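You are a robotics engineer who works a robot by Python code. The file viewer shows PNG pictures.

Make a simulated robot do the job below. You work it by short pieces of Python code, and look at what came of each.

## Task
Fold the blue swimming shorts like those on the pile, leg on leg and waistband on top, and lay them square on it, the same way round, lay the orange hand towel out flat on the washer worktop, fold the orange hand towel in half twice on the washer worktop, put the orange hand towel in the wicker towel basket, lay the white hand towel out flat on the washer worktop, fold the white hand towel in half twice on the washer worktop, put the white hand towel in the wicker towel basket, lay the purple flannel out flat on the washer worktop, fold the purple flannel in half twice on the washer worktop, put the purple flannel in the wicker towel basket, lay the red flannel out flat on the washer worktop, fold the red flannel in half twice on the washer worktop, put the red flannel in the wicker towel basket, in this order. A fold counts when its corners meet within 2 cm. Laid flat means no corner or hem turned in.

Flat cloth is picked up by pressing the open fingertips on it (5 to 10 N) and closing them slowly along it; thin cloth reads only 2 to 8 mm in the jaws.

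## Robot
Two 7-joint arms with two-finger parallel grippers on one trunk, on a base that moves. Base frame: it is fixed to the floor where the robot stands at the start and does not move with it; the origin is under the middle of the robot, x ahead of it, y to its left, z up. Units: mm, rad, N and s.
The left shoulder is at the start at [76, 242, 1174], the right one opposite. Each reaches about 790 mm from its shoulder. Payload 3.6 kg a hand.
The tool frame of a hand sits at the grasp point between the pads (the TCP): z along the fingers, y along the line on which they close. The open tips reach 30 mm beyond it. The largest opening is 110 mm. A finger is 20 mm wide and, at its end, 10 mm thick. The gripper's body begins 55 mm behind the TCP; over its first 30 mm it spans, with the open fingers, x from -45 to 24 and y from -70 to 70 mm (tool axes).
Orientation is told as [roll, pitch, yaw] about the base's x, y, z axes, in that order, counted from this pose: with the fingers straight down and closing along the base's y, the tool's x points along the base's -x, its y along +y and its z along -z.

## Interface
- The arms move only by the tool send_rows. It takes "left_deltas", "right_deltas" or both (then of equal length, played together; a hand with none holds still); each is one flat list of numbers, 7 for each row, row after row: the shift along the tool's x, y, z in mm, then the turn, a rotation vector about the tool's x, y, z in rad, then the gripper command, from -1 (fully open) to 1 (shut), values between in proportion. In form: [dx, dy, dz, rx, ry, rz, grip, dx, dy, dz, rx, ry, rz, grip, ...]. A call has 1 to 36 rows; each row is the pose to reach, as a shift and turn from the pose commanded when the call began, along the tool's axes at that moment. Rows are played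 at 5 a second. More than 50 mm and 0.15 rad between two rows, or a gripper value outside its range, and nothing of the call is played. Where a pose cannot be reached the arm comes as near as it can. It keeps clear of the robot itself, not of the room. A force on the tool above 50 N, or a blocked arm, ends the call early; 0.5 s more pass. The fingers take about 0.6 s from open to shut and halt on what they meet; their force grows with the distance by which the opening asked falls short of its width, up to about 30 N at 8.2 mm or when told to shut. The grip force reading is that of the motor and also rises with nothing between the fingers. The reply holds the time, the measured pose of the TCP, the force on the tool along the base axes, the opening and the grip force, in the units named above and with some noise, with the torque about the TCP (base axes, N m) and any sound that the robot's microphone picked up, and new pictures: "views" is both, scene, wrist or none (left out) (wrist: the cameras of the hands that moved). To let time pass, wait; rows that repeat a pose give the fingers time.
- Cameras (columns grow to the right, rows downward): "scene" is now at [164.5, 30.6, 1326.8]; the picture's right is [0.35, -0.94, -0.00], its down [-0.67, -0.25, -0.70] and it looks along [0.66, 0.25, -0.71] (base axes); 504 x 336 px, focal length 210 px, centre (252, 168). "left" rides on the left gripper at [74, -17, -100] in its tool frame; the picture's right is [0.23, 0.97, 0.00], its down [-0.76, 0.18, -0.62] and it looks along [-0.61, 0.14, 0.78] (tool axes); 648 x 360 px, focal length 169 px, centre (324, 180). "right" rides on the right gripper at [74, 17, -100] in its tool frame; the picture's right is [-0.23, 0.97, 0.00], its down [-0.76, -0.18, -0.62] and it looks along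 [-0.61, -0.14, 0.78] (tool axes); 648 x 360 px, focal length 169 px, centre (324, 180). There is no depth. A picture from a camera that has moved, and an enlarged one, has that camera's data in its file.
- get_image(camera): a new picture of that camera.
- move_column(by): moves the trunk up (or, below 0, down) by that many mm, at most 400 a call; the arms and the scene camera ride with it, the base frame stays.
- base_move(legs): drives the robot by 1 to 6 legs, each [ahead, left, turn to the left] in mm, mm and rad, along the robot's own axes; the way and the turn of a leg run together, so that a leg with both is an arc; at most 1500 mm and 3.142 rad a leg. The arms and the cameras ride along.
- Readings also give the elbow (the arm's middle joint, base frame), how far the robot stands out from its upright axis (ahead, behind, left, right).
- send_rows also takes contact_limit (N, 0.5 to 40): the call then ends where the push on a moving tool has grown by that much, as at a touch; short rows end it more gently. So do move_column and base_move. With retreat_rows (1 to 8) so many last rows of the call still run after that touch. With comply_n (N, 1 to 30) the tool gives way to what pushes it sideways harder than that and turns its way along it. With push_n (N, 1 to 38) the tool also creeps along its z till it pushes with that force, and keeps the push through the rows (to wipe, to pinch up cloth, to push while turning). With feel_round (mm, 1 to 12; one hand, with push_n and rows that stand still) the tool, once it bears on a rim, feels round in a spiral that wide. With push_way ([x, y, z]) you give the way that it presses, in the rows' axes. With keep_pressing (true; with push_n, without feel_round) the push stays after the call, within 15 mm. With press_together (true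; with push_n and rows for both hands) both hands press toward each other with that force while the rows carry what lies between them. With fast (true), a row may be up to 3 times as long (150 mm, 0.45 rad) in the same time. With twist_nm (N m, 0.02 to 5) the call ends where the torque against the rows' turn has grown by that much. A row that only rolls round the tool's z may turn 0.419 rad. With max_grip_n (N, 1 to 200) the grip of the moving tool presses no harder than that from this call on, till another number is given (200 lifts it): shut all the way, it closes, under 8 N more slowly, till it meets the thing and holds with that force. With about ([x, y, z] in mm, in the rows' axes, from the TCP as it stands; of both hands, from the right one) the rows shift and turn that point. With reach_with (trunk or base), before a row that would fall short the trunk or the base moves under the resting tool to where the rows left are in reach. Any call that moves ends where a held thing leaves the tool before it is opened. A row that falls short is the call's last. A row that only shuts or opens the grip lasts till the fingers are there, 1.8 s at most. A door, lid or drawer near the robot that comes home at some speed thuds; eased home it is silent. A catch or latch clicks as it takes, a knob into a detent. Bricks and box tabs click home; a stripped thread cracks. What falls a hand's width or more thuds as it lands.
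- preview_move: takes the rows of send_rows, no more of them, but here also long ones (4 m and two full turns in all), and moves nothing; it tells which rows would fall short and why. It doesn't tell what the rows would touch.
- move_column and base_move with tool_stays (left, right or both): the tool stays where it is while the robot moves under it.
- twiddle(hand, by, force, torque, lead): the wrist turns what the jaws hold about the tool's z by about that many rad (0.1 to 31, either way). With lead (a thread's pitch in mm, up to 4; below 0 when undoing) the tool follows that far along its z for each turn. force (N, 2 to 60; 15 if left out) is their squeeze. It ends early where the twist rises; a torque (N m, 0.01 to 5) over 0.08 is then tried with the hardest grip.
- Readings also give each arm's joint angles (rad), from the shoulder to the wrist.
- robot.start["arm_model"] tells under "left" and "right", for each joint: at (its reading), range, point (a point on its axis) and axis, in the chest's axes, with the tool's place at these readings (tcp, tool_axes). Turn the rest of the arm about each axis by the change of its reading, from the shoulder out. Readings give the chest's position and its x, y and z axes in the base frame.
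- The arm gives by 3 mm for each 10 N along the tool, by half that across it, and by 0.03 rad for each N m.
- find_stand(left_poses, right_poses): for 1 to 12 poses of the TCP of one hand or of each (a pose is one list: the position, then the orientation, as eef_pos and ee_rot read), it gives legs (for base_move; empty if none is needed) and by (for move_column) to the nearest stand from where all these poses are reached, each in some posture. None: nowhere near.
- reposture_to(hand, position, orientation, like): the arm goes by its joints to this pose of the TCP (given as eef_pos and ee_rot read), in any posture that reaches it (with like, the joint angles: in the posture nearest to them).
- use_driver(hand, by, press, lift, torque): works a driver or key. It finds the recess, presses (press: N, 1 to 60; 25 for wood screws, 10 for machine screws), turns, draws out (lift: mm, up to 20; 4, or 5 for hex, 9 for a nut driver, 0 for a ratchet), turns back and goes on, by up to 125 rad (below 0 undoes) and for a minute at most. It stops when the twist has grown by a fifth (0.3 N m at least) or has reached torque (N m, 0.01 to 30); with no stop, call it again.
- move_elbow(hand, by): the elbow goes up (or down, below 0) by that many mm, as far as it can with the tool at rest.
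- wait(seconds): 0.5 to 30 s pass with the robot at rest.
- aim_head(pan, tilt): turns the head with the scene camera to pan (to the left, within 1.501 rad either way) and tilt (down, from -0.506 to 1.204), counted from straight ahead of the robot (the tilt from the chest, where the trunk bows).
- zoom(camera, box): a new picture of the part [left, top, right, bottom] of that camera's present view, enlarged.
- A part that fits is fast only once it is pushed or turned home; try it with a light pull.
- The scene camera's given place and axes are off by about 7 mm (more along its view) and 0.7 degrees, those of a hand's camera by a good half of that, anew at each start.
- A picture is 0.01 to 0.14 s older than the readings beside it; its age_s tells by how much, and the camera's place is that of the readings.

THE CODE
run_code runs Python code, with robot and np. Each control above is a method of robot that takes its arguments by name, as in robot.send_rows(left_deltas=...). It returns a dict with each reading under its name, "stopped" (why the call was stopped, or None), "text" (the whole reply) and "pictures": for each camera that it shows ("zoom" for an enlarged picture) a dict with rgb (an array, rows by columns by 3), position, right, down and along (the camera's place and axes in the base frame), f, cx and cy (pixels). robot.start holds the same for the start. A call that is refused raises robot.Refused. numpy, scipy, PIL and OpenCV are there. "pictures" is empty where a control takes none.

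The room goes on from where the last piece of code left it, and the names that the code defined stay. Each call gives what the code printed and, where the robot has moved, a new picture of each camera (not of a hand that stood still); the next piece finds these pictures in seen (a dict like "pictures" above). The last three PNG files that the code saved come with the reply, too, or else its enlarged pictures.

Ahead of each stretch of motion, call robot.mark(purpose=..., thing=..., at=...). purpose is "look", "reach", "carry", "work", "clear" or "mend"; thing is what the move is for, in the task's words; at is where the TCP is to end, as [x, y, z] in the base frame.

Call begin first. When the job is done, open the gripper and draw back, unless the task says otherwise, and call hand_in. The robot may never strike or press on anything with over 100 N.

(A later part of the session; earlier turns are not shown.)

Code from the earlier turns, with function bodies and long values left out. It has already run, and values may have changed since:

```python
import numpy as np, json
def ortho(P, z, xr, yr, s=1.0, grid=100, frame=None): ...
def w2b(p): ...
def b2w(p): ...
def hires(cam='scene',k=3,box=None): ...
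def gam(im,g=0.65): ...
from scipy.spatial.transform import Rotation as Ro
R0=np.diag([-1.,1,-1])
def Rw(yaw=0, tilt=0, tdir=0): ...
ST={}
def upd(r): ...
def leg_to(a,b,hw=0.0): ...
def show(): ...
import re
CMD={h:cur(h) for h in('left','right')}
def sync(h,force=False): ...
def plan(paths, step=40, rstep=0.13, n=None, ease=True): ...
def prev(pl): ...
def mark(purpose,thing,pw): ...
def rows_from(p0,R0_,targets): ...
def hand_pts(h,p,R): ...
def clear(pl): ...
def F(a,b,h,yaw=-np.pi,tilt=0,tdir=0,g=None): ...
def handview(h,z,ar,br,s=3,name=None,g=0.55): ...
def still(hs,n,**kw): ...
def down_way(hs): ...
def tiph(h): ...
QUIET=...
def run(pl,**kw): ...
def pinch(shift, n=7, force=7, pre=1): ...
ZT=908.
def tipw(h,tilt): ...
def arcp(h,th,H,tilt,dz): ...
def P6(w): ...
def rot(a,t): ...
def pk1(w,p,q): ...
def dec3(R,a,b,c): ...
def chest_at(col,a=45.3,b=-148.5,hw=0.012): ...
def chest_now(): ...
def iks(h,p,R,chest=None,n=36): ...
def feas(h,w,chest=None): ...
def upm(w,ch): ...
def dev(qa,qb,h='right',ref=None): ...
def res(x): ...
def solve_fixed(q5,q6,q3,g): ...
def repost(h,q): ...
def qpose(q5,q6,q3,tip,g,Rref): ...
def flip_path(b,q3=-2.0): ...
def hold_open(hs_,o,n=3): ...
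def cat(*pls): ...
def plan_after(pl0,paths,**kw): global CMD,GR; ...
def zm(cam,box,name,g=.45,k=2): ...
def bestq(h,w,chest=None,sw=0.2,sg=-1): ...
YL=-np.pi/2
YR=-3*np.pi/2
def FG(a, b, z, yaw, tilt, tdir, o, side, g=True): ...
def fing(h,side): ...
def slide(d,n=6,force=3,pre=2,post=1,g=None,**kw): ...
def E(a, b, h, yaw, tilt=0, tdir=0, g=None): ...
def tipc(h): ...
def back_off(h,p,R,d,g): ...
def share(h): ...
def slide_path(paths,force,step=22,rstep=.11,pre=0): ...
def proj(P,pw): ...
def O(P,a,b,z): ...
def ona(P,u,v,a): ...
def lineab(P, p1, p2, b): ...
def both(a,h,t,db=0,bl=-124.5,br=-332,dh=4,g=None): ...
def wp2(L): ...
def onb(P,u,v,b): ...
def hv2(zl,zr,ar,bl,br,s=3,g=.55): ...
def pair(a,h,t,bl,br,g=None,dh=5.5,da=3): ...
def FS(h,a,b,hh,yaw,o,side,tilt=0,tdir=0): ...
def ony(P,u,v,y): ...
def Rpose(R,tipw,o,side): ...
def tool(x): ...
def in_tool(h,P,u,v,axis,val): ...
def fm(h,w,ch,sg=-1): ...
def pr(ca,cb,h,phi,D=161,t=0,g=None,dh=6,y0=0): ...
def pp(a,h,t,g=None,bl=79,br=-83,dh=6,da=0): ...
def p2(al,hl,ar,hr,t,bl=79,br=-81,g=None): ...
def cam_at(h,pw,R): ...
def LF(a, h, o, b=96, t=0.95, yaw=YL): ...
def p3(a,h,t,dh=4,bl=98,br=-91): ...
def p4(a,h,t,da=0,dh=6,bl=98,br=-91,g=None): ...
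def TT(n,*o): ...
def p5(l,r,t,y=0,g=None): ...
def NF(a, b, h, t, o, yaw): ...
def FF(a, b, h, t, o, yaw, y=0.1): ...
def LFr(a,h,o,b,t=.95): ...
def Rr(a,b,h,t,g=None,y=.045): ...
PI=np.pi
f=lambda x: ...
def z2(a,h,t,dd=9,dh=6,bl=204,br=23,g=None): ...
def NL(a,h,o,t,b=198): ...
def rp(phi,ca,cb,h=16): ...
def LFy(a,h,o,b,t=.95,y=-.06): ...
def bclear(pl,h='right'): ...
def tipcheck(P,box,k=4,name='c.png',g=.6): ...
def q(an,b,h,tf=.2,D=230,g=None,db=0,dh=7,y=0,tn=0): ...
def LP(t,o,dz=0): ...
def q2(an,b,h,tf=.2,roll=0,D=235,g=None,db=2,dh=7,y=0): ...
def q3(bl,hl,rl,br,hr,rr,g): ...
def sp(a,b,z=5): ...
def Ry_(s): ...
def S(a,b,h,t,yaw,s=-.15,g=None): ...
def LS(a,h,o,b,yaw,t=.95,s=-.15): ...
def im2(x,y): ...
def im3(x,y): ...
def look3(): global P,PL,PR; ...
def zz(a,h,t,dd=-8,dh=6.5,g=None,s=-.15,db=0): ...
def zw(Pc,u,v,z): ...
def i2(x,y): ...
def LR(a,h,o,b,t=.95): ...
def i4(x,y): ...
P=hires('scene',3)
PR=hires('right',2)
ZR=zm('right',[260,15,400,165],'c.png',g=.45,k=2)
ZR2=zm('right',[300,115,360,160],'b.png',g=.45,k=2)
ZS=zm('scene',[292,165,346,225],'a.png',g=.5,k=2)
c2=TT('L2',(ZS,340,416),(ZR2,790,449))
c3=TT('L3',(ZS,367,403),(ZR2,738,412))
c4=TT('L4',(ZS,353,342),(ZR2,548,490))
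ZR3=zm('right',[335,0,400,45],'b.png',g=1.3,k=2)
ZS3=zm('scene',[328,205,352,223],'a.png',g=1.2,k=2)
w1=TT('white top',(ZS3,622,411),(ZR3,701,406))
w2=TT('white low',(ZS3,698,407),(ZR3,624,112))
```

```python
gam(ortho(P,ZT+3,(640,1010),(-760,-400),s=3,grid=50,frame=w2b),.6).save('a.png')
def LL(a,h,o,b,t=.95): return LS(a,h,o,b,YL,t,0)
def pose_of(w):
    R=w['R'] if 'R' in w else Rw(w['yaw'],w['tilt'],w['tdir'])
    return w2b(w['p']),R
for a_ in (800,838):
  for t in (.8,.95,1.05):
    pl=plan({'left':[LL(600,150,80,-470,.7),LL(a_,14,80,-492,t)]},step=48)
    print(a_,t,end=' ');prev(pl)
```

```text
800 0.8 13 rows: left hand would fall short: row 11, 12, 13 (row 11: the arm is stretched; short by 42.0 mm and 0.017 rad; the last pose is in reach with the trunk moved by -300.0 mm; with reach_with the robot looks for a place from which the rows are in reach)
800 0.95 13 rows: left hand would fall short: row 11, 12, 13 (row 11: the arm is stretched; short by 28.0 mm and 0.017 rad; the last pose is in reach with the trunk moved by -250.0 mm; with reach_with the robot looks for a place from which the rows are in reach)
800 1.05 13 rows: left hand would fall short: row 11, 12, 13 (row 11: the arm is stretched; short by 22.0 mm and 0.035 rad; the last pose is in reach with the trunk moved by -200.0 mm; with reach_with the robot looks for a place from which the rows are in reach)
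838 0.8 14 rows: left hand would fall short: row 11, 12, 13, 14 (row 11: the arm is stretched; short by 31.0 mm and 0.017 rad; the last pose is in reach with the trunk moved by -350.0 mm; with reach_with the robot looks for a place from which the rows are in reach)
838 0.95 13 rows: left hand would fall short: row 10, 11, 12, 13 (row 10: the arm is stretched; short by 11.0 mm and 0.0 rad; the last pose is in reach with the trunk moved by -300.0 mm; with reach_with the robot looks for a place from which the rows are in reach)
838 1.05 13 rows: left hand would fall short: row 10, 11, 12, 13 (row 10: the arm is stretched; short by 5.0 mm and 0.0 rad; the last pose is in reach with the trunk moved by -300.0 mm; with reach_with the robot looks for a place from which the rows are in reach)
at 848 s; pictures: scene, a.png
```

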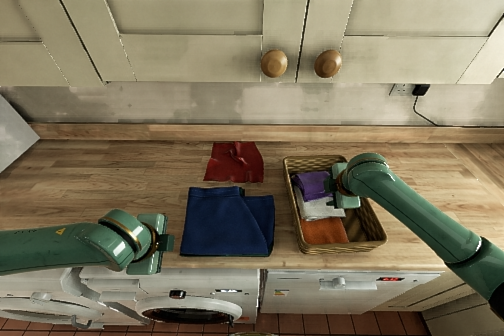

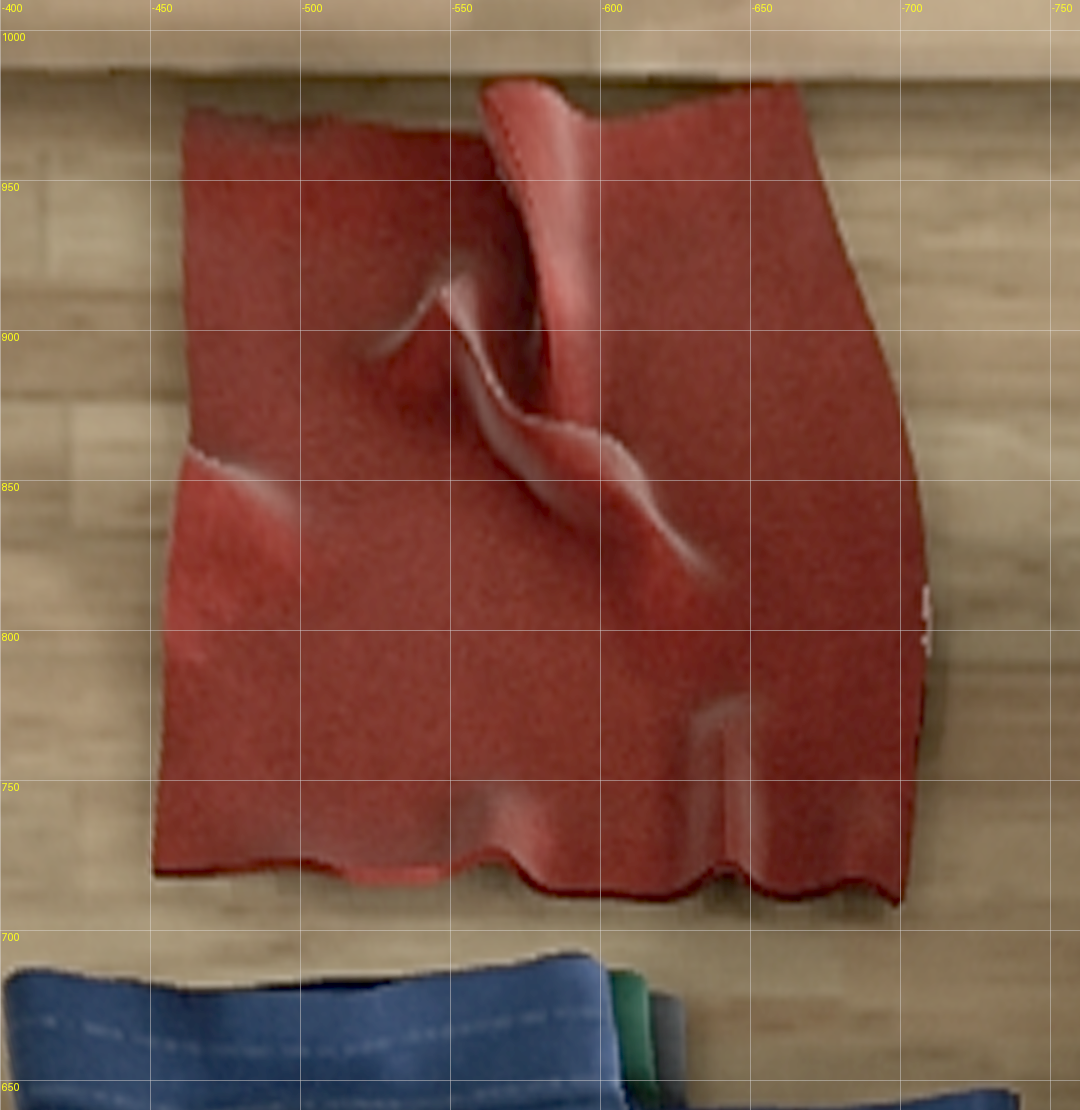

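```python
def pl7(w):
    p,R=pose_of(w);return [float(x) for x in p]+[float(x) for x in Ro.from_matrix(R@R0.T).as_euler('xyz')]
for t in (.95,1.05):
    r=robot.find_stand(left_poses=[pl7(LL(852,10,80,-513,t)),pl7(LL(680,130,80,-490,.8))],right_poses=[pl7(E(600,-830,170,YR,.75,0))])
    print(t,r['text'])
pl=plan({'left':[LL(500,150,50,-465,.55),LL(660,130,80,-490,.8)],'right':[E(560,-865,178,YR,.6,0,30),E(600,-830,175,YR,.75,0,0)]},step=42);prev(pl);clear(pl);bclear(pl)
```

```text
0.95 legs: [[0.0, 0.0, -0.262]]
by: -400.0
1.05 legs: []
by: -500.0
9 rows: every row is in reach
clearances {}
basket rim clearance 68
at 848 s; pictures: scene
```

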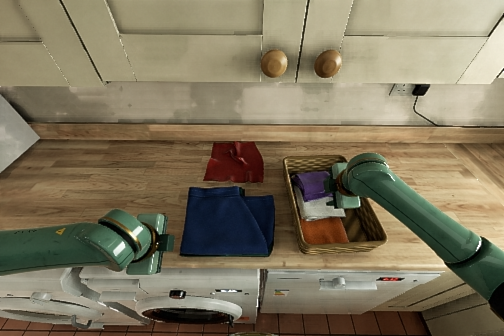

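```python
for a_,b_,t in ((846,-508,.95),(846,-508,1.05),(846,-508,1.15),(852,-508,1.1),(860,-508,1.1)):
    pl=plan({'left':[LL(600,150,100,-470,.7),LL(a_,10,100,b_,t)]},step=48)
    N=len(pl['left']);kw={'left_deltas':rows_from(*CMD['left'],pl['left'])}
    tx=robot.preview_move(**kw)['text'];print(a_,b_,t,re.findall(r'the last pose[^;]*',tx));clear(pl)
```

```text
846 -508 0.95 ['the last pose is in reach with the trunk moved by -350.0 mm']
clearances {}
846 -508 1.05 ['the last pose is in reach with the trunk moved by -300.0 mm']
clearances {}
846 -508 1.15 ['the last pose is in reach with the trunk moved by -300.0 mm']
clearances {('left', 'top'): 18}
852 -508 1.1 ['the last pose is in reach with the trunk moved by -300.0 mm']
clearances {('left', 'top'): 23}
860 -508 1.1 ['the last pose is in reach with the trunk moved by -350.0 mm']
clearances {('left', 'top'): 23}
at 848 s; pictures: scene
```

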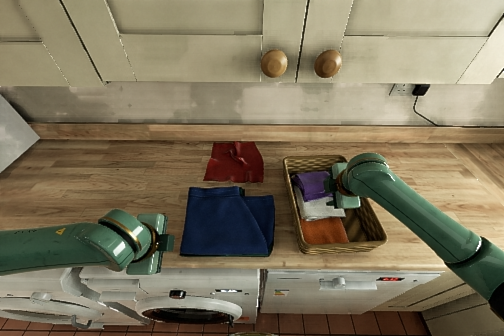

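```python
mark('reach','red flannel',[851,-508,ZT+68])
pl=plan({'left':[LL(490,150,50,-465,.6),LL(650,125,100,-492,.88)],'right':[E(560,-865,178,YR,.62,0,30),E(600,-830,175,YR,.78,0,0)]},step=42)
if prev(pl) and clear(pl) and bclear(pl): run(pl)
r=upd(robot.move_column(by=-350,tool_stays='both'));print(r['stopped'],[l for l in r['text'].split('\n') if not re.match(QUIET,l)])
for h in('left','right'): sync(h,True)
show();print(ST.keys())
pl=plan({'left':[LL(770,75,100,-503,1.0),LL(842,34,100,-508,1.05),LL(852,16,100,-508,1.05)]},step=32);prev(pl);clear(pl)
prev(plan_after(pl,{'left':[LL(860,6,100,-508,1.05)]}))
P=hires('scene',3);gam(ortho(P,ZT+3,(640,1010),(-760,-400),s=3,grid=50,frame=w2b),.6).save('a.png')
```

```text
9 rows: every row is in reach
clearances {}
basket rim clearance 68
None []
t 855.8 stopped None base [ 4.10860e+01 -6.59055e+02  1.00000e-03] chest [ 137. -659. 1079.] pitch 0.264 travel [-189.0, 574.0]
left [ 658.4 -492.3 1091.6] z [ 0.77  0.   -0.64] y [0.64 0.   0.77] F [0.3 0.1 0.1] open 99.7 gf 0.1 elb [ 420. -251. 1084.] q [1.82, 0.642, -1.087, 1.929, 1.585, -2.061, 0.195]
right [ 578.8 -830.4 1105.3] z [ 0.7  -0.   -0.71] y [-0.71  0.   -0.7 ] F [ 0.4 -0.2  0.7] open 0.0 gf 23.7 elb [  428. -1058.  1063.] q [1.717, 0.597, -0.808, 2.138, 2.204, -2.765, 0.757]
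dict_keys(['stopped', 'time', 'left_eef_pos', 'left_ee_rot', 'left_ft_force', 'left_ft_torque', 'left_opening', 'left_finger_force', 'left_joint angles', 'left_elbow', 'right_eef_pos', 'right_ee_rot', 'right_ft_force', 'right_ft_torque', 'right_opening', 'right_finger_force', 'right_joint angles', 'right_elbow', 'trunk travel left (down, up)', 'robot x, y, heading', 'stands out', 'chest position', 'chest axes', 'head pan, tilt', 'arm_model', "left joints allow a turn about the tool's z of", "right joints allow a turn about the tool's z of", 'stops so far', 'stopped in row 24 (left hand)', 'left_mean force', 'right_mean force', 'stopped in row 7 (right hand)', 'stopped in row 5 (right hand)', 'stopped in row 6 (right hand)', 'right hand out of reach, approached as far as the arm can'])
9 rows: every row is in reach
clearances {}
11 rows: every row is in reach
at 856 s; pictures: scene, right, left, a.png
```

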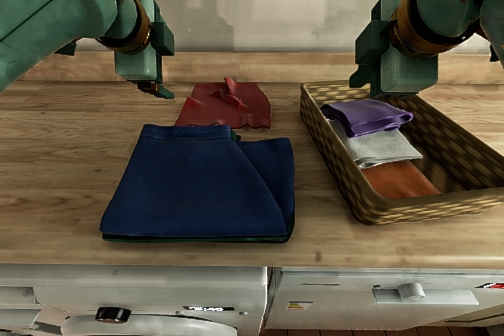

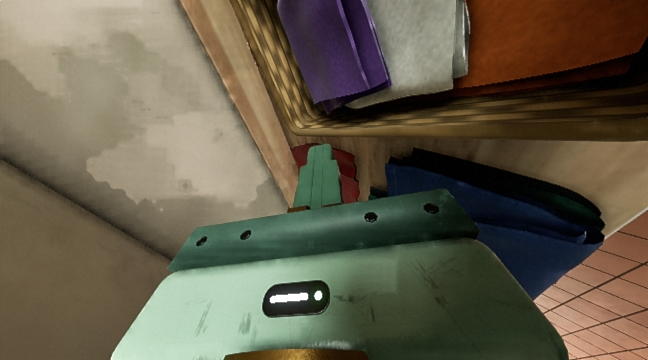

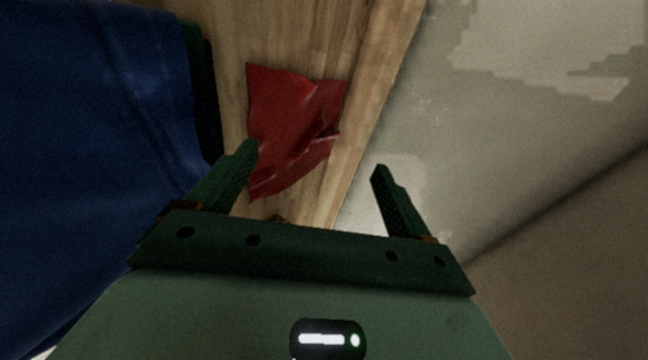

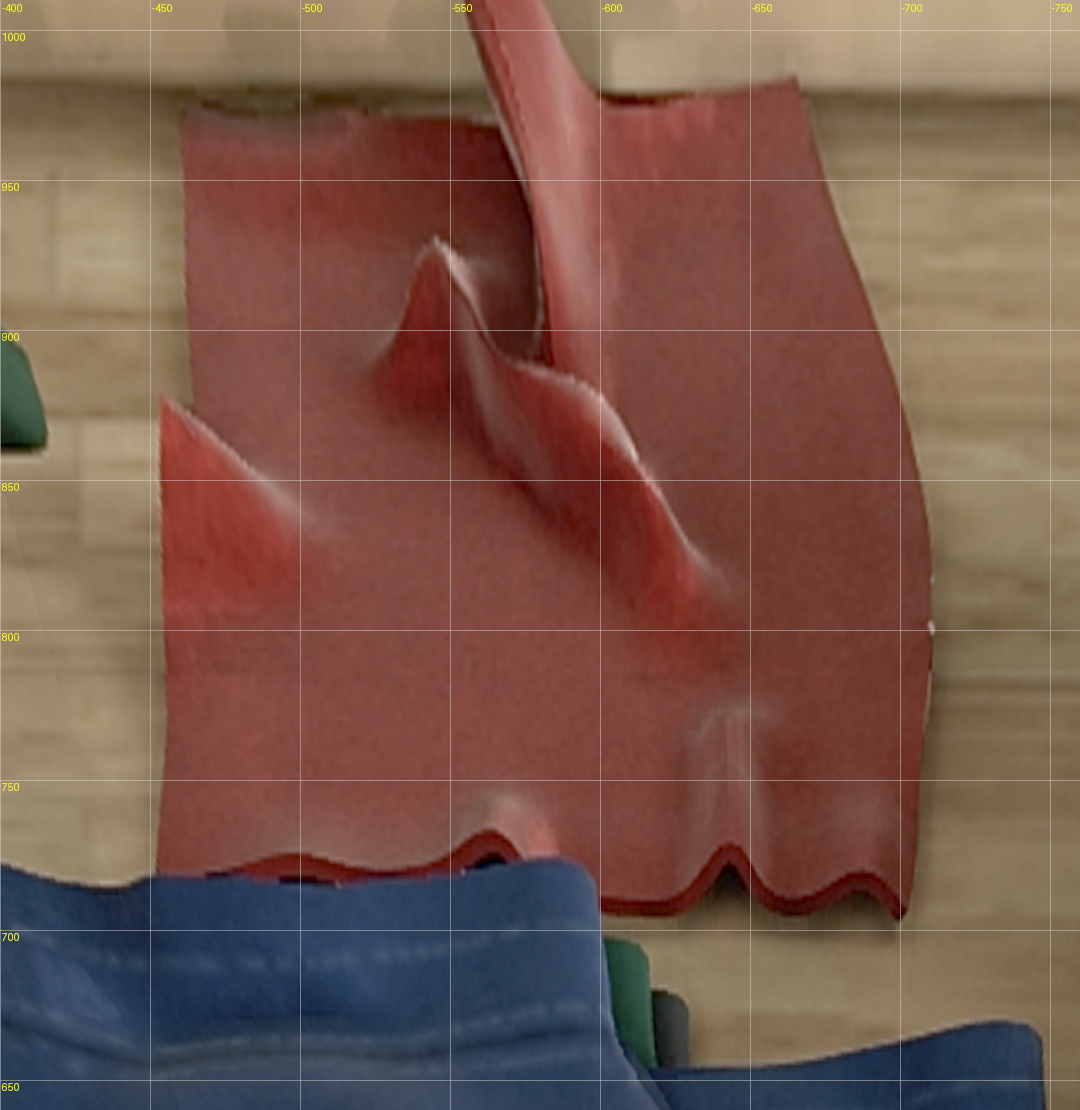

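```python
r=upd(robot.move_elbow(hand='right',by=70));sync('right',True);print(b2w(ST['right_elbow']).round(),r['stopped'])
pl=plan({'left':[LL(770,75,100,-508,1.0),LL(842,34,100,-515,1.05),LL(853,16,100,-516,1.05)]},step=32)
if prev(pl) and clear(pl): run(pl)
mark('work','red flannel',[840,240,ZT+66])
slide_path({'left':[LL(843,16,100,-490,1.05)]},5,step=10,pre=5)
show();print(f(fing('left',-1)))
P=hires('scene',3);gam(ortho(P,ZT+3,(640,1010),(-760,-400),s=3,grid=50,frame=w2b),.6).save('a.png')
PL=hires('left',2);gam(PL['rgb'],.55).save('b.png')
```

```text
[  394. -1097.  1135.] None
9 rows: every row is in reach
clearances {}
10 rows: every row is in reach
t 861.8 stopped None base [ 4.10860e+01 -6.59055e+02  1.00000e-03] chest [ 138. -659. 1076.] pitch 0.267 travel [-189.0, 574.0]
left [ 841.9 -491.5  978.4] z [ 0.87 -0.   -0.5 ] y [ 0.5  -0.    0.87] F [ 1.1 -1.5  4.9] open 98.9 gf 0.1 elb [ 449. -322. 1014.] q [1.604, 0.391, -1.134, 1.216, 0.836, -1.213, -0.38]
right [ 578.6 -831.  1104.2] z [ 0.71  0.   -0.71] y [-0.71 -0.   -0.71] F [ 0.6 -0.1  0.4] open 0.0 gf 23.3 elb [  394. -1097.  1135.] q [2.058, 0.766, -1.211, 2.143, 1.96, -2.159, 0.454]
[ 843.3 -491.6   12.6]
at 862 s; pictures: scene, left, a.png, b.png
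```

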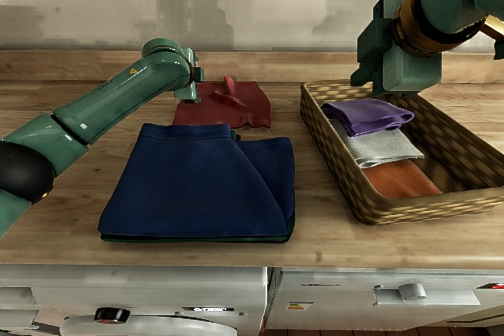

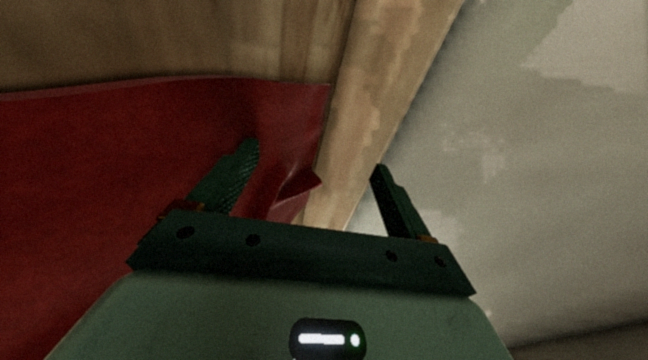

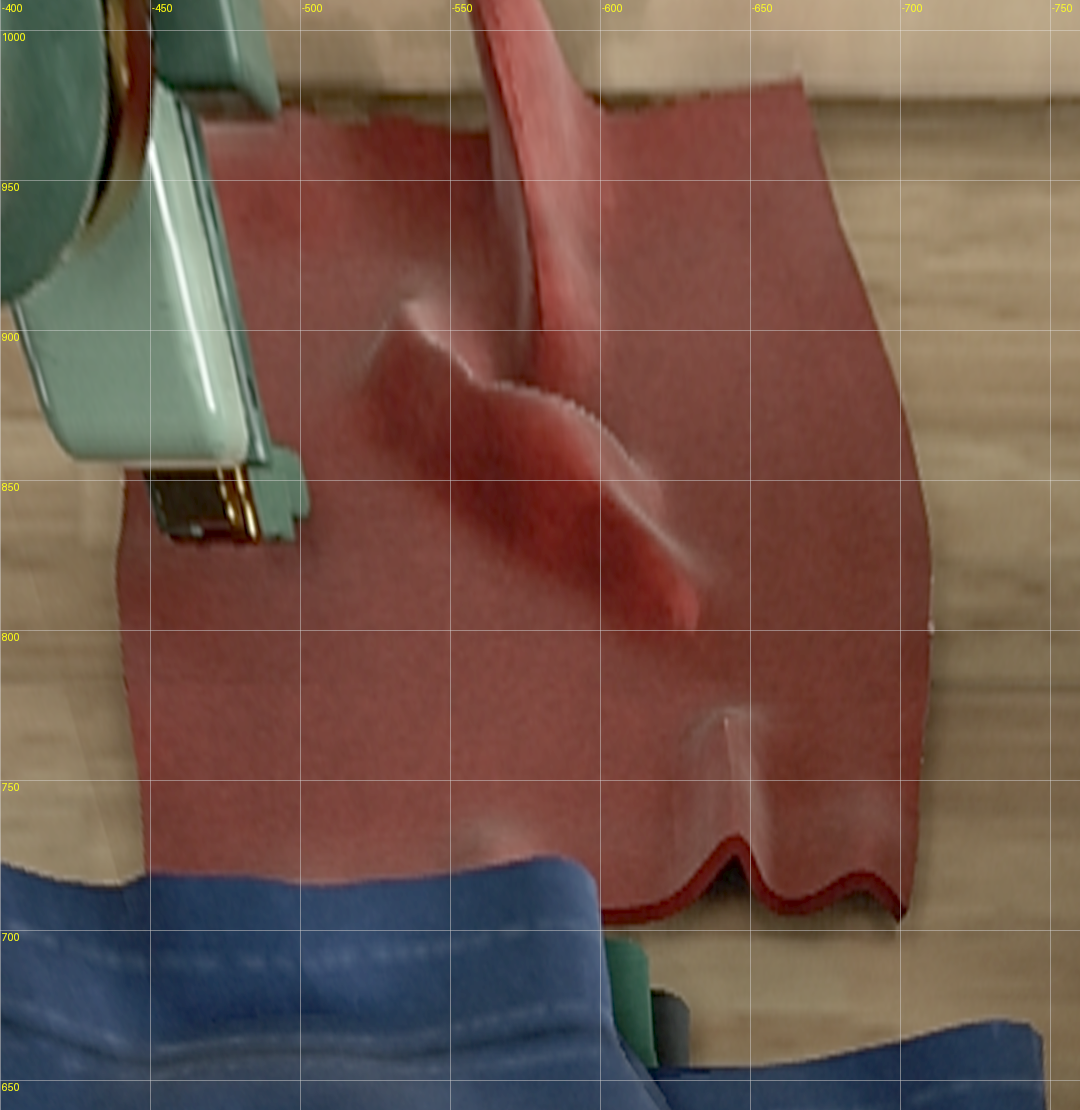

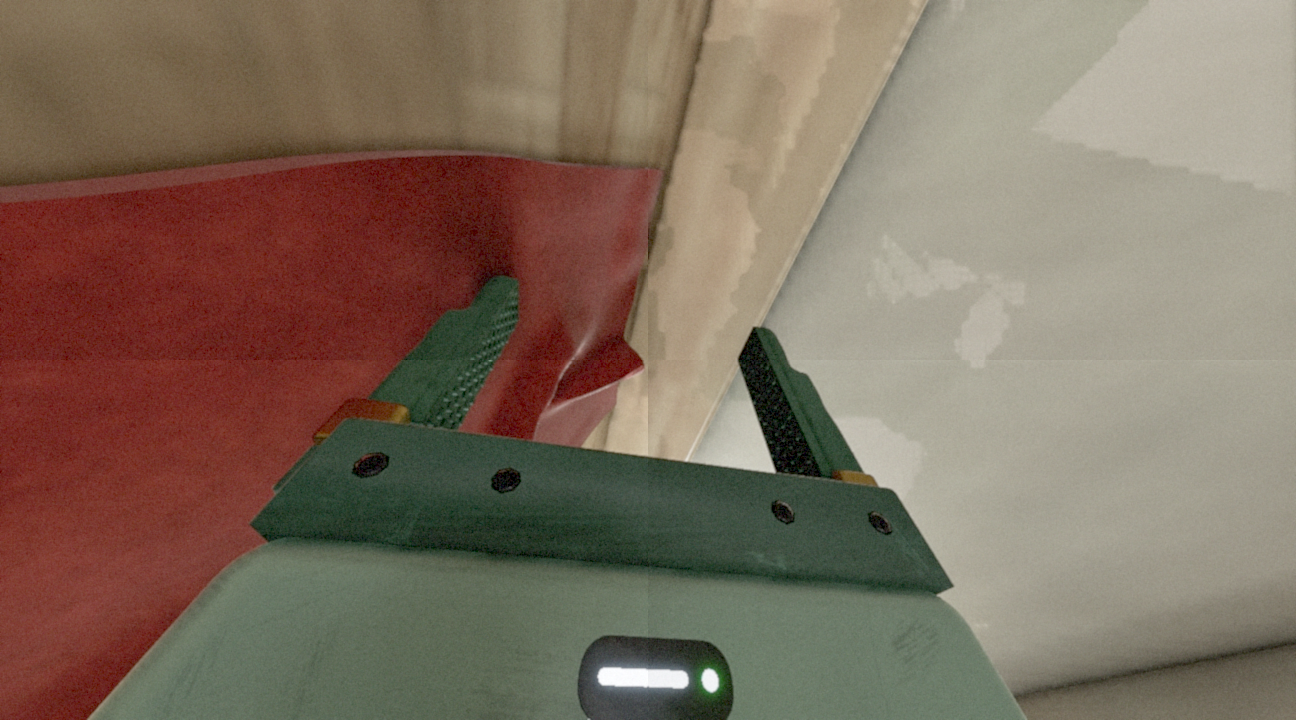

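```python
r=upd(robot.base_move(legs=[leg_to(34,-330,0)]))
for h in('left','right'): sync(h,True)
print(r['stopped'],[l for l in r['text'].split('\n') if not re.match(QUIET,l)]);show();print(f(fing('left',-1)))
P=hires('scene',3);gam(ortho(P,ZT+3,(640,1010),(-460,-60),s=3,grid=50,frame=w2b),.6).save('a.png')
PR=hires('right',2);gam(PR['rgb'],.55).save('c.png')
```

```text
None []
t 864.1 stopped None base [ 3.05030e+01 -3.35022e+02  3.00000e-03] chest [ 130. -333. 1077.] pitch 0.267 travel [-190.0, 573.0]
left [ 833.5 -162.4  978.8] z [ 0.87 -0.   -0.5 ] y [ 0.5  -0.    0.87] F [-0.3  0.5  5. ] open 99.0 gf 0.1 elb [ 440.    6. 1015.] q [1.606, 0.393, -1.134, 1.216, 0.841, -1.218, -0.384]
right [ 570.8 -503.3 1104.1] z [ 0.71  0.   -0.71] y [-0.71 -0.   -0.71] F [ 0.3 -0.5  0.5] open 0.0 gf 23.7 elb [ 387. -769. 1135.] q [2.059, 0.766, -1.213, 2.143, 1.962, -2.161, 0.454]
[ 834.8 -162.3   12.9]
at 864 s; pictures: scene, right, left, a.png, c.png
```

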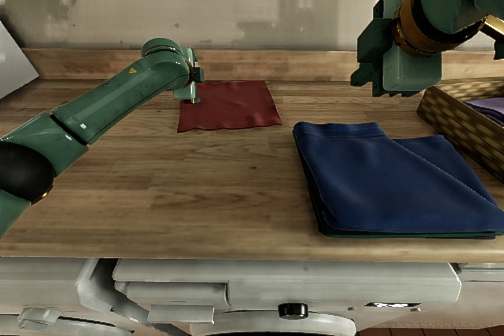

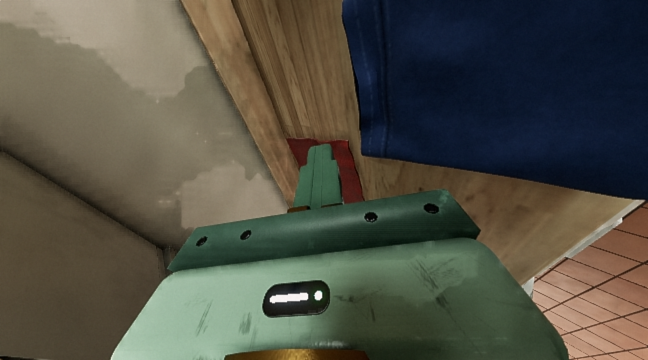

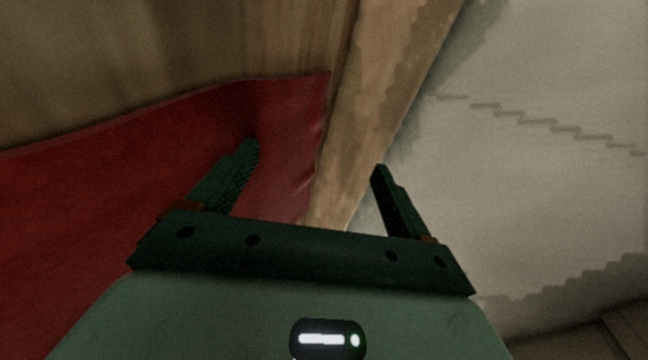

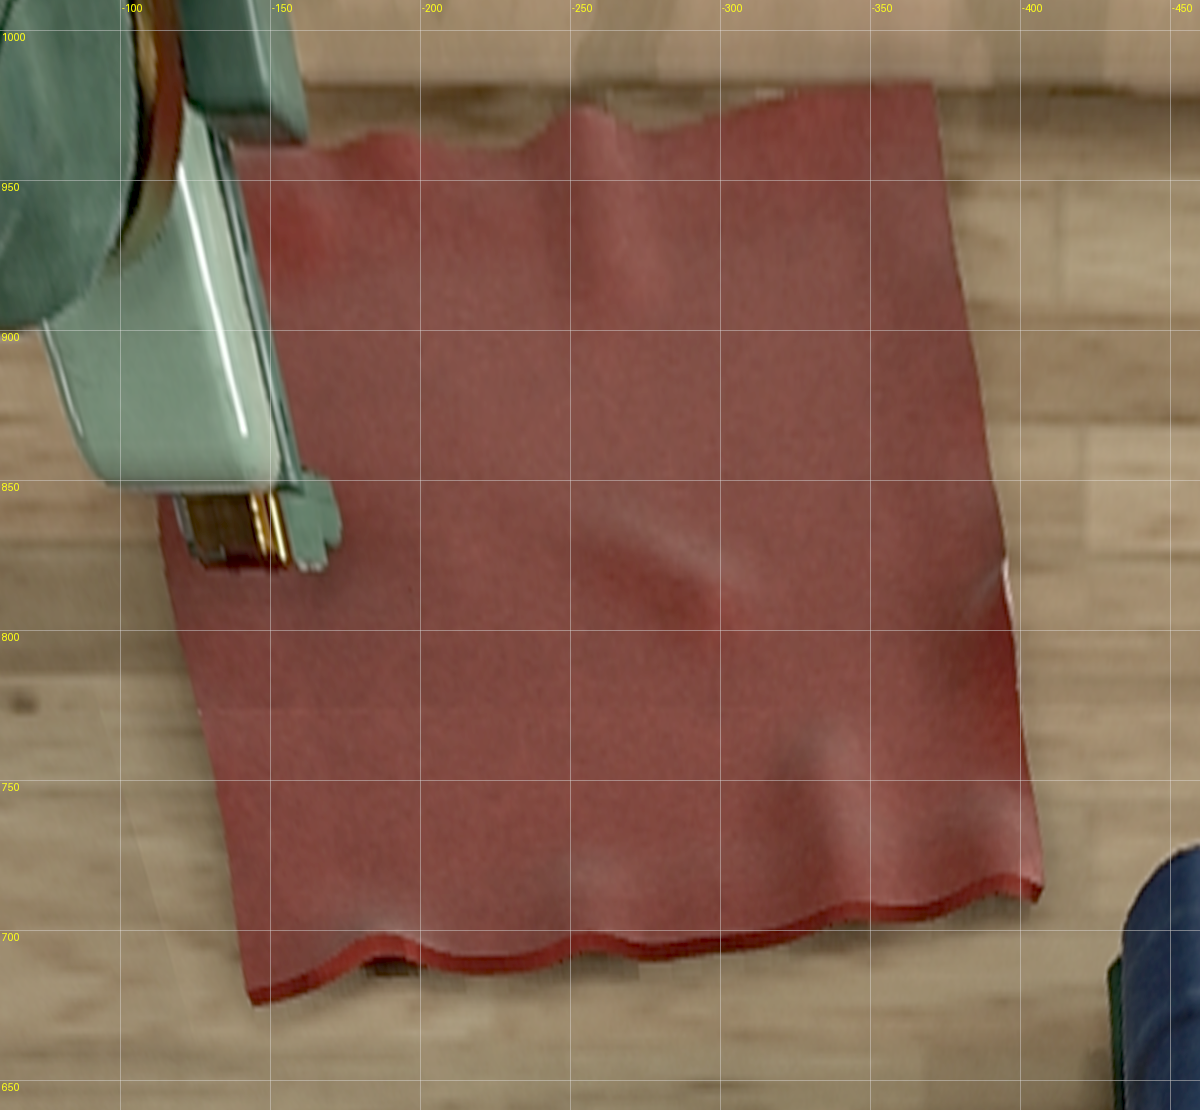

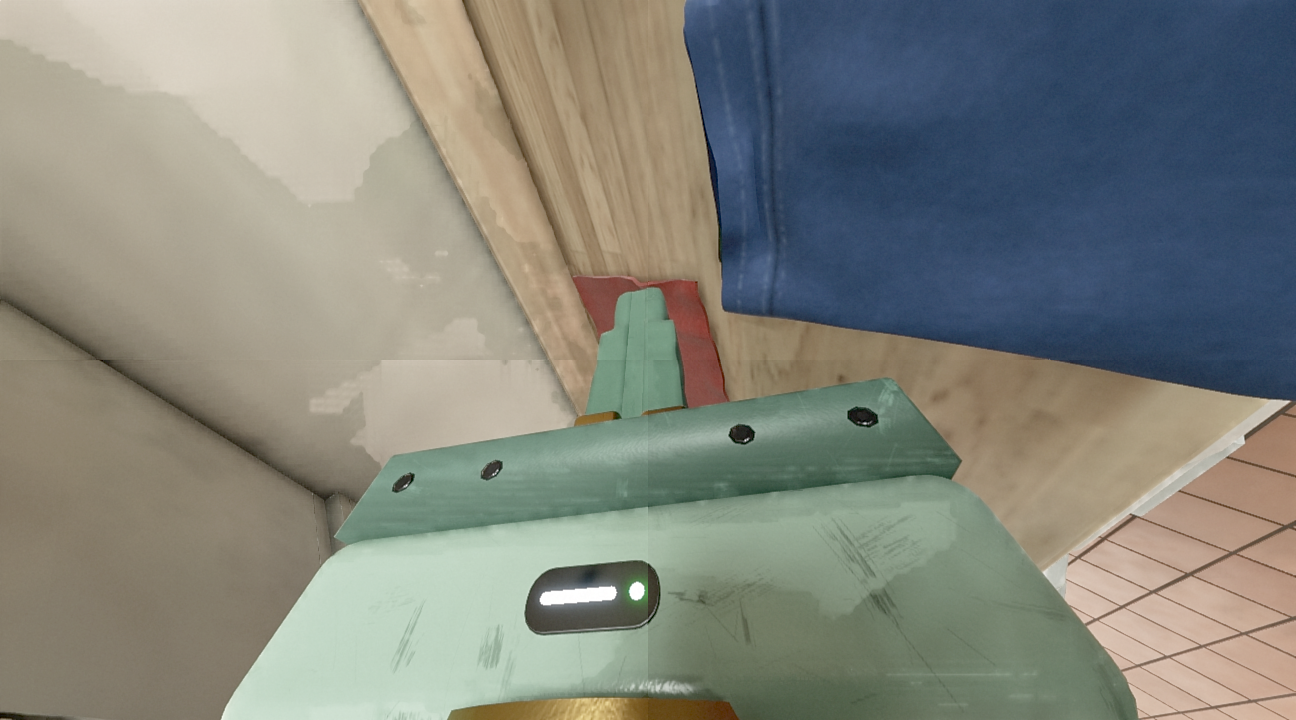

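```python
r=upd(robot.base_move(legs=[leg_to(12,95,0)]))
for h in('left','right'): sync(h,True)
print(r['stopped'],[l for l in r['text'].split('\n') if not re.match(QUIET,l)]);show();print(f(fing('left',-1)))
P=hires('scene',3);gam(ortho(P,ZT+3,(620,1010),(-20,380),s=3,grid=50,frame=w2b),.6).save('a.png')
```

```text
None []
t 866.8 stopped None base [1.6025e+01 9.6858e+01 1.0000e-03] chest [ 110.   95. 1076.] pitch 0.267 travel [-190.0, 573.0]
left [813.9 265.1 979. ] z [ 0.87 -0.   -0.5 ] y [ 0.5  -0.    0.87] F [0.1 0.5 3.3] open 99.3 gf 0.0 elb [ 421.  434. 1015.] q [1.606, 0.394, -1.134, 1.216, 0.843, -1.22, -0.386]
right [ 551.1  -76.5 1104.1] z [ 0.71  0.   -0.71] y [-0.71 -0.   -0.71] F [ 0.4 -0.2  0.5] open 0.0 gf 23.4 elb [ 366. -342. 1135.] q [2.059, 0.766, -1.213, 2.143, 1.962, -2.161, 0.454]
[815.  265.2  13. ]
at 867 s; pictures: scene, right, left, a.png
```

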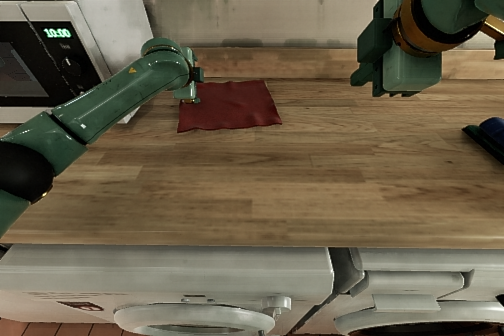

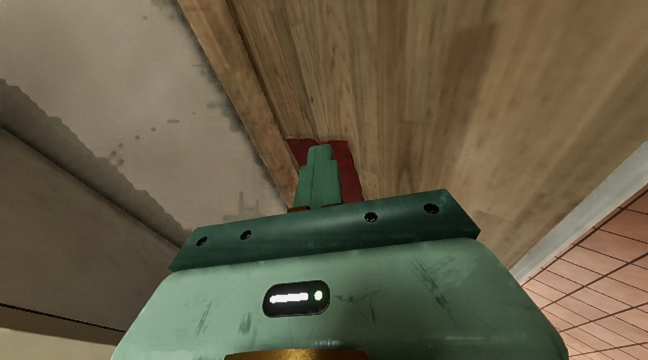

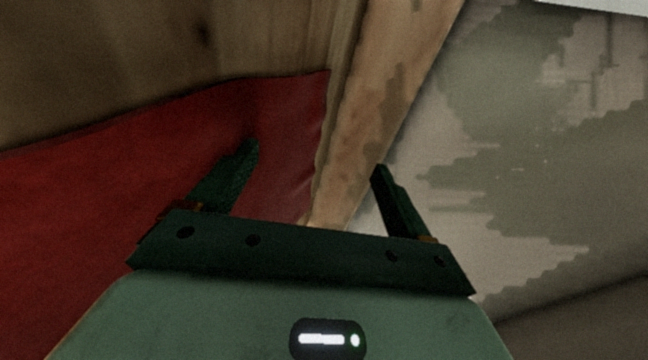

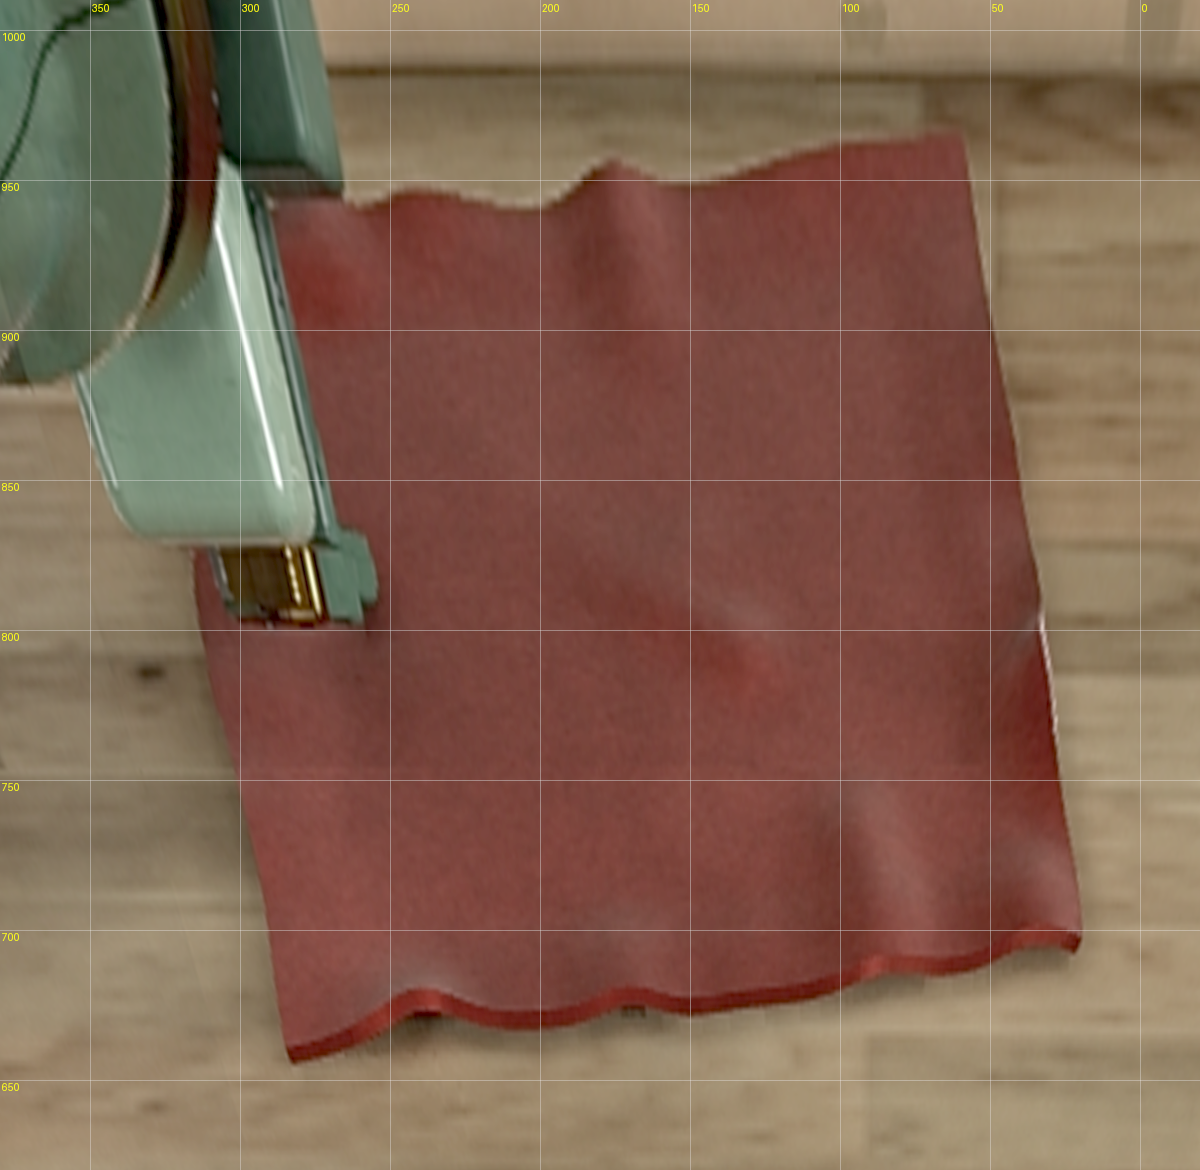

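```python
mark('reach','red flannel',[680,241,ZT+35])
pl=plan({'left':[LL(800,45,90,262,1.0),E(730,230,105,-.8,.75,0,60),E(645,190,80,.1,.52,.1,40)],
         'right':[E(590,-62,165,YR-.2,.75,0,10),E(625,-25,130,YR-.9,.65,0,28),E(665,14,88,-2*PI+.1,.55,.1,40)]},step=40,rstep=.14)
ok=prev(pl) and clear(pl)
if ok:
    run(pl);show()
    r=upd(robot.move_column(by=230,tool_stays='both'));print(r['stopped'],[l for l in r['text'].split('\n') if not re.match(QUIET,l)])
    r=upd(robot.base_move(legs=[leg_to(51,150,0)]));print(r['stopped'])
    for h in('left','right'): sync(h,True)
    show();print(tipc('left'),tipc('right'))
    P=hires('scene',3);gam(ortho(P,ZT+3,(620,1010),(-20,380),s=3,grid=50,frame=w2b),.6).save('a.png')
```

```text
16 rows: every row is in reach
clearances {('left', 'microwave'): 57, 'hands': 14}
t 871.3 stopped None base [1.6001e+01 9.6446e+01 1.0000e-03] chest [ 111.   96. 1076.] pitch 0.267 travel [-190.0, 573.0]
left [ 630.9  189.1 1013.5] z [ 0.5   0.05 -0.87] y [-0.1   0.99 -0.  ] F [0.5 0.  0.1] open 39.7 gf 0.1 elb [ 429.  421. 1060.] q [1.756, 0.353, -1.115, 1.653, 1.857, -2.339, 2.051]
right [ 649.2   12.9 1022.1] z [ 0.52  0.05 -0.85] y [-0.1   0.99 -0.01] F [ 0.5 -0.6  0.3] open 41.0 gf 0.1 elb [ 423. -247. 1119.] q [1.983, 0.426, -1.408, 1.6, 1.813, -1.854, 1.646]
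None []
None
t 877.0 stopped None base [4.70150e+01 1.50005e+02 1.00000e-03] chest [  72.  150. 1305.] pitch 0.063 travel [-419.0, 344.0]
left [ 664.3  242.4 1014.2] z [ 0.5   0.05 -0.87] y [-0.1  1.   0. ] F [ 0.5 -0.4  0.4] open 39.7 gf 0.1 elb [ 372.  444. 1174.] q [1.166, 0.253, -1.211, 1.258, 1.108, -1.623, 1.52]
right [ 682.9   66.5 1022.8] z [ 0.52  0.05 -0.85] y [-0.1  1.  -0. ] F [ 0.7 -0.1  0.6] open 41.0 gf 0.0 elb [ 389. -153. 1226.] q [1.374, 0.291, -1.529, 1.203, 1.271, -1.299, 1.318]
[679.2 243.9  80.2] [698.4  68.   89.2]
at 877 s; pictures: scene, right, left, a.png
```

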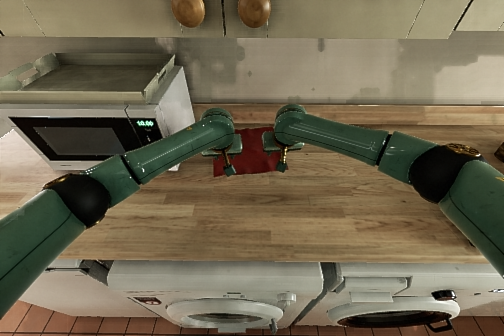

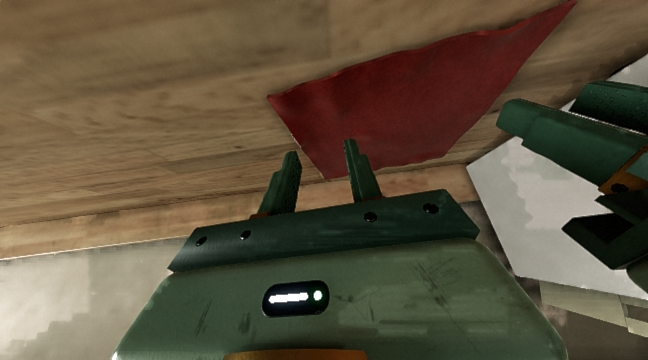

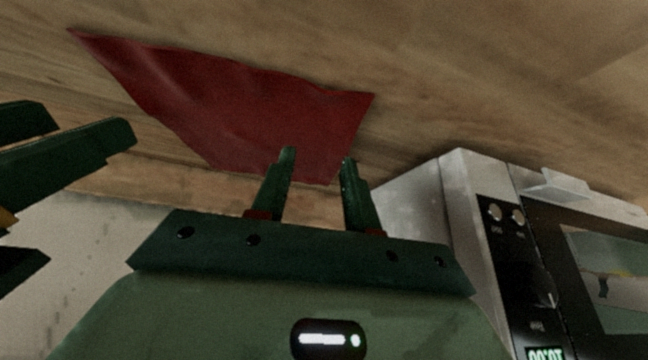

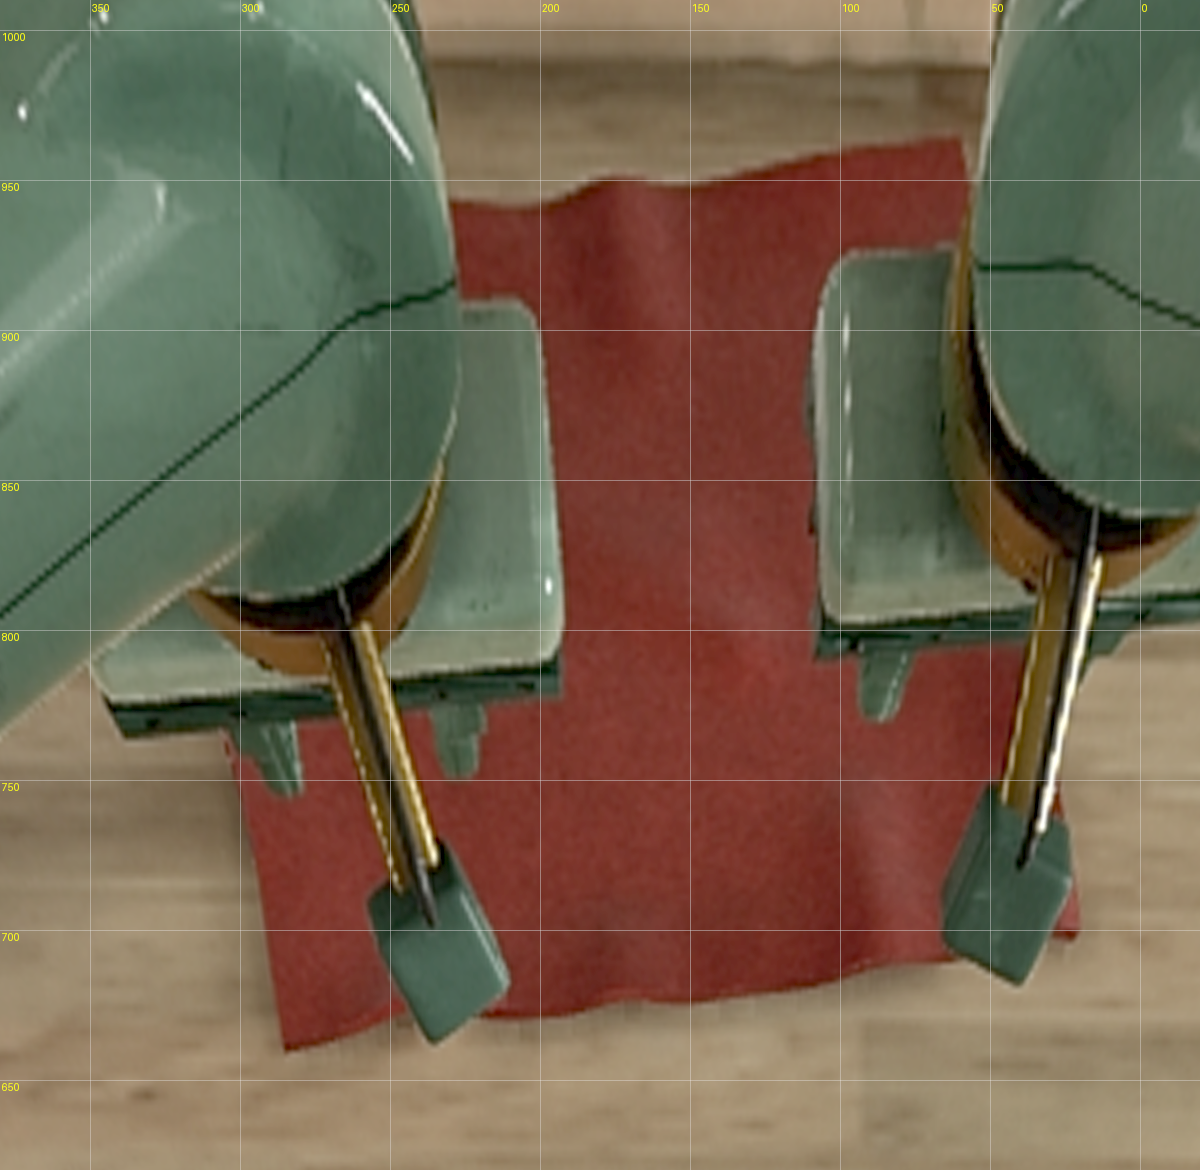

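```python
def q4(al,bl,ar,br,t,y,dh=0,g=40): return E(al,bl,5+8*np.sin(t)+dh,y,t,y,g),E(ar,br,12+8*np.sin(t)+dh,-2*PI+y,t,y,g)
pl=plan(wp2([q4(690,244,712,68,.53,.12,30),q4(695,244,718,68,.55,.13,3)]),step=20)
stroke=wp2([q4(610,243,623,66,.45,.075,3),q4(510,242.5,513,62.5,.3,.015,3),q4(425,242,425,60.5,.14,0,3)])
ok=prev(plan_after(pl,stroke,step=22)) and clear(pl)
if ok:
    run(pl)
    mark('work','red flannel',[421,242,ZT+36])
    slide_path(stroke,4,step=22,pre=4)
show();print(tipc('left'),tipc('right'))
P=hires('scene',3);gam(ortho(P,ZT+3,(370,720),(-10,320),s=3,grid=50,frame=w2b),.6).save('a.png')
```

```text
21 rows: every row is in reach
clearances {'hands': 13}
19 rows: every row is in reach
t 883.2 stopped None base [4.69850e+01 1.49909e+02 1.00000e-03] chest [  72.  150. 1305.] pitch 0.063 travel [-419.0, 344.0]
left [419.2 242.7 940. ] z [ 0.14 -0.   -0.99] y [-0.  1. -0.] F [ 0.6 -0.7  1.2] open 39.6 gf 0.1 elb [ 302.  518. 1110.] q [0.86, 0.503, -1.293, 1.981, 1.447, -2.039, 2.002]
right [423.1  60.4 958.4] z [ 0.14 -0.   -0.99] y [-0.  1. -0.] F [ 0.8 -0.1  0.6] open 40.0 gf 0.1 elb [ 350. -222. 1185.] q [1.206, 0.525, -1.627, 1.995, 1.532, -1.777, 2.063]
[423.6 242.6   2.3] [427.3  60.4  20.7]
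at 883 s; pictures: scene, right, left, a.png
```

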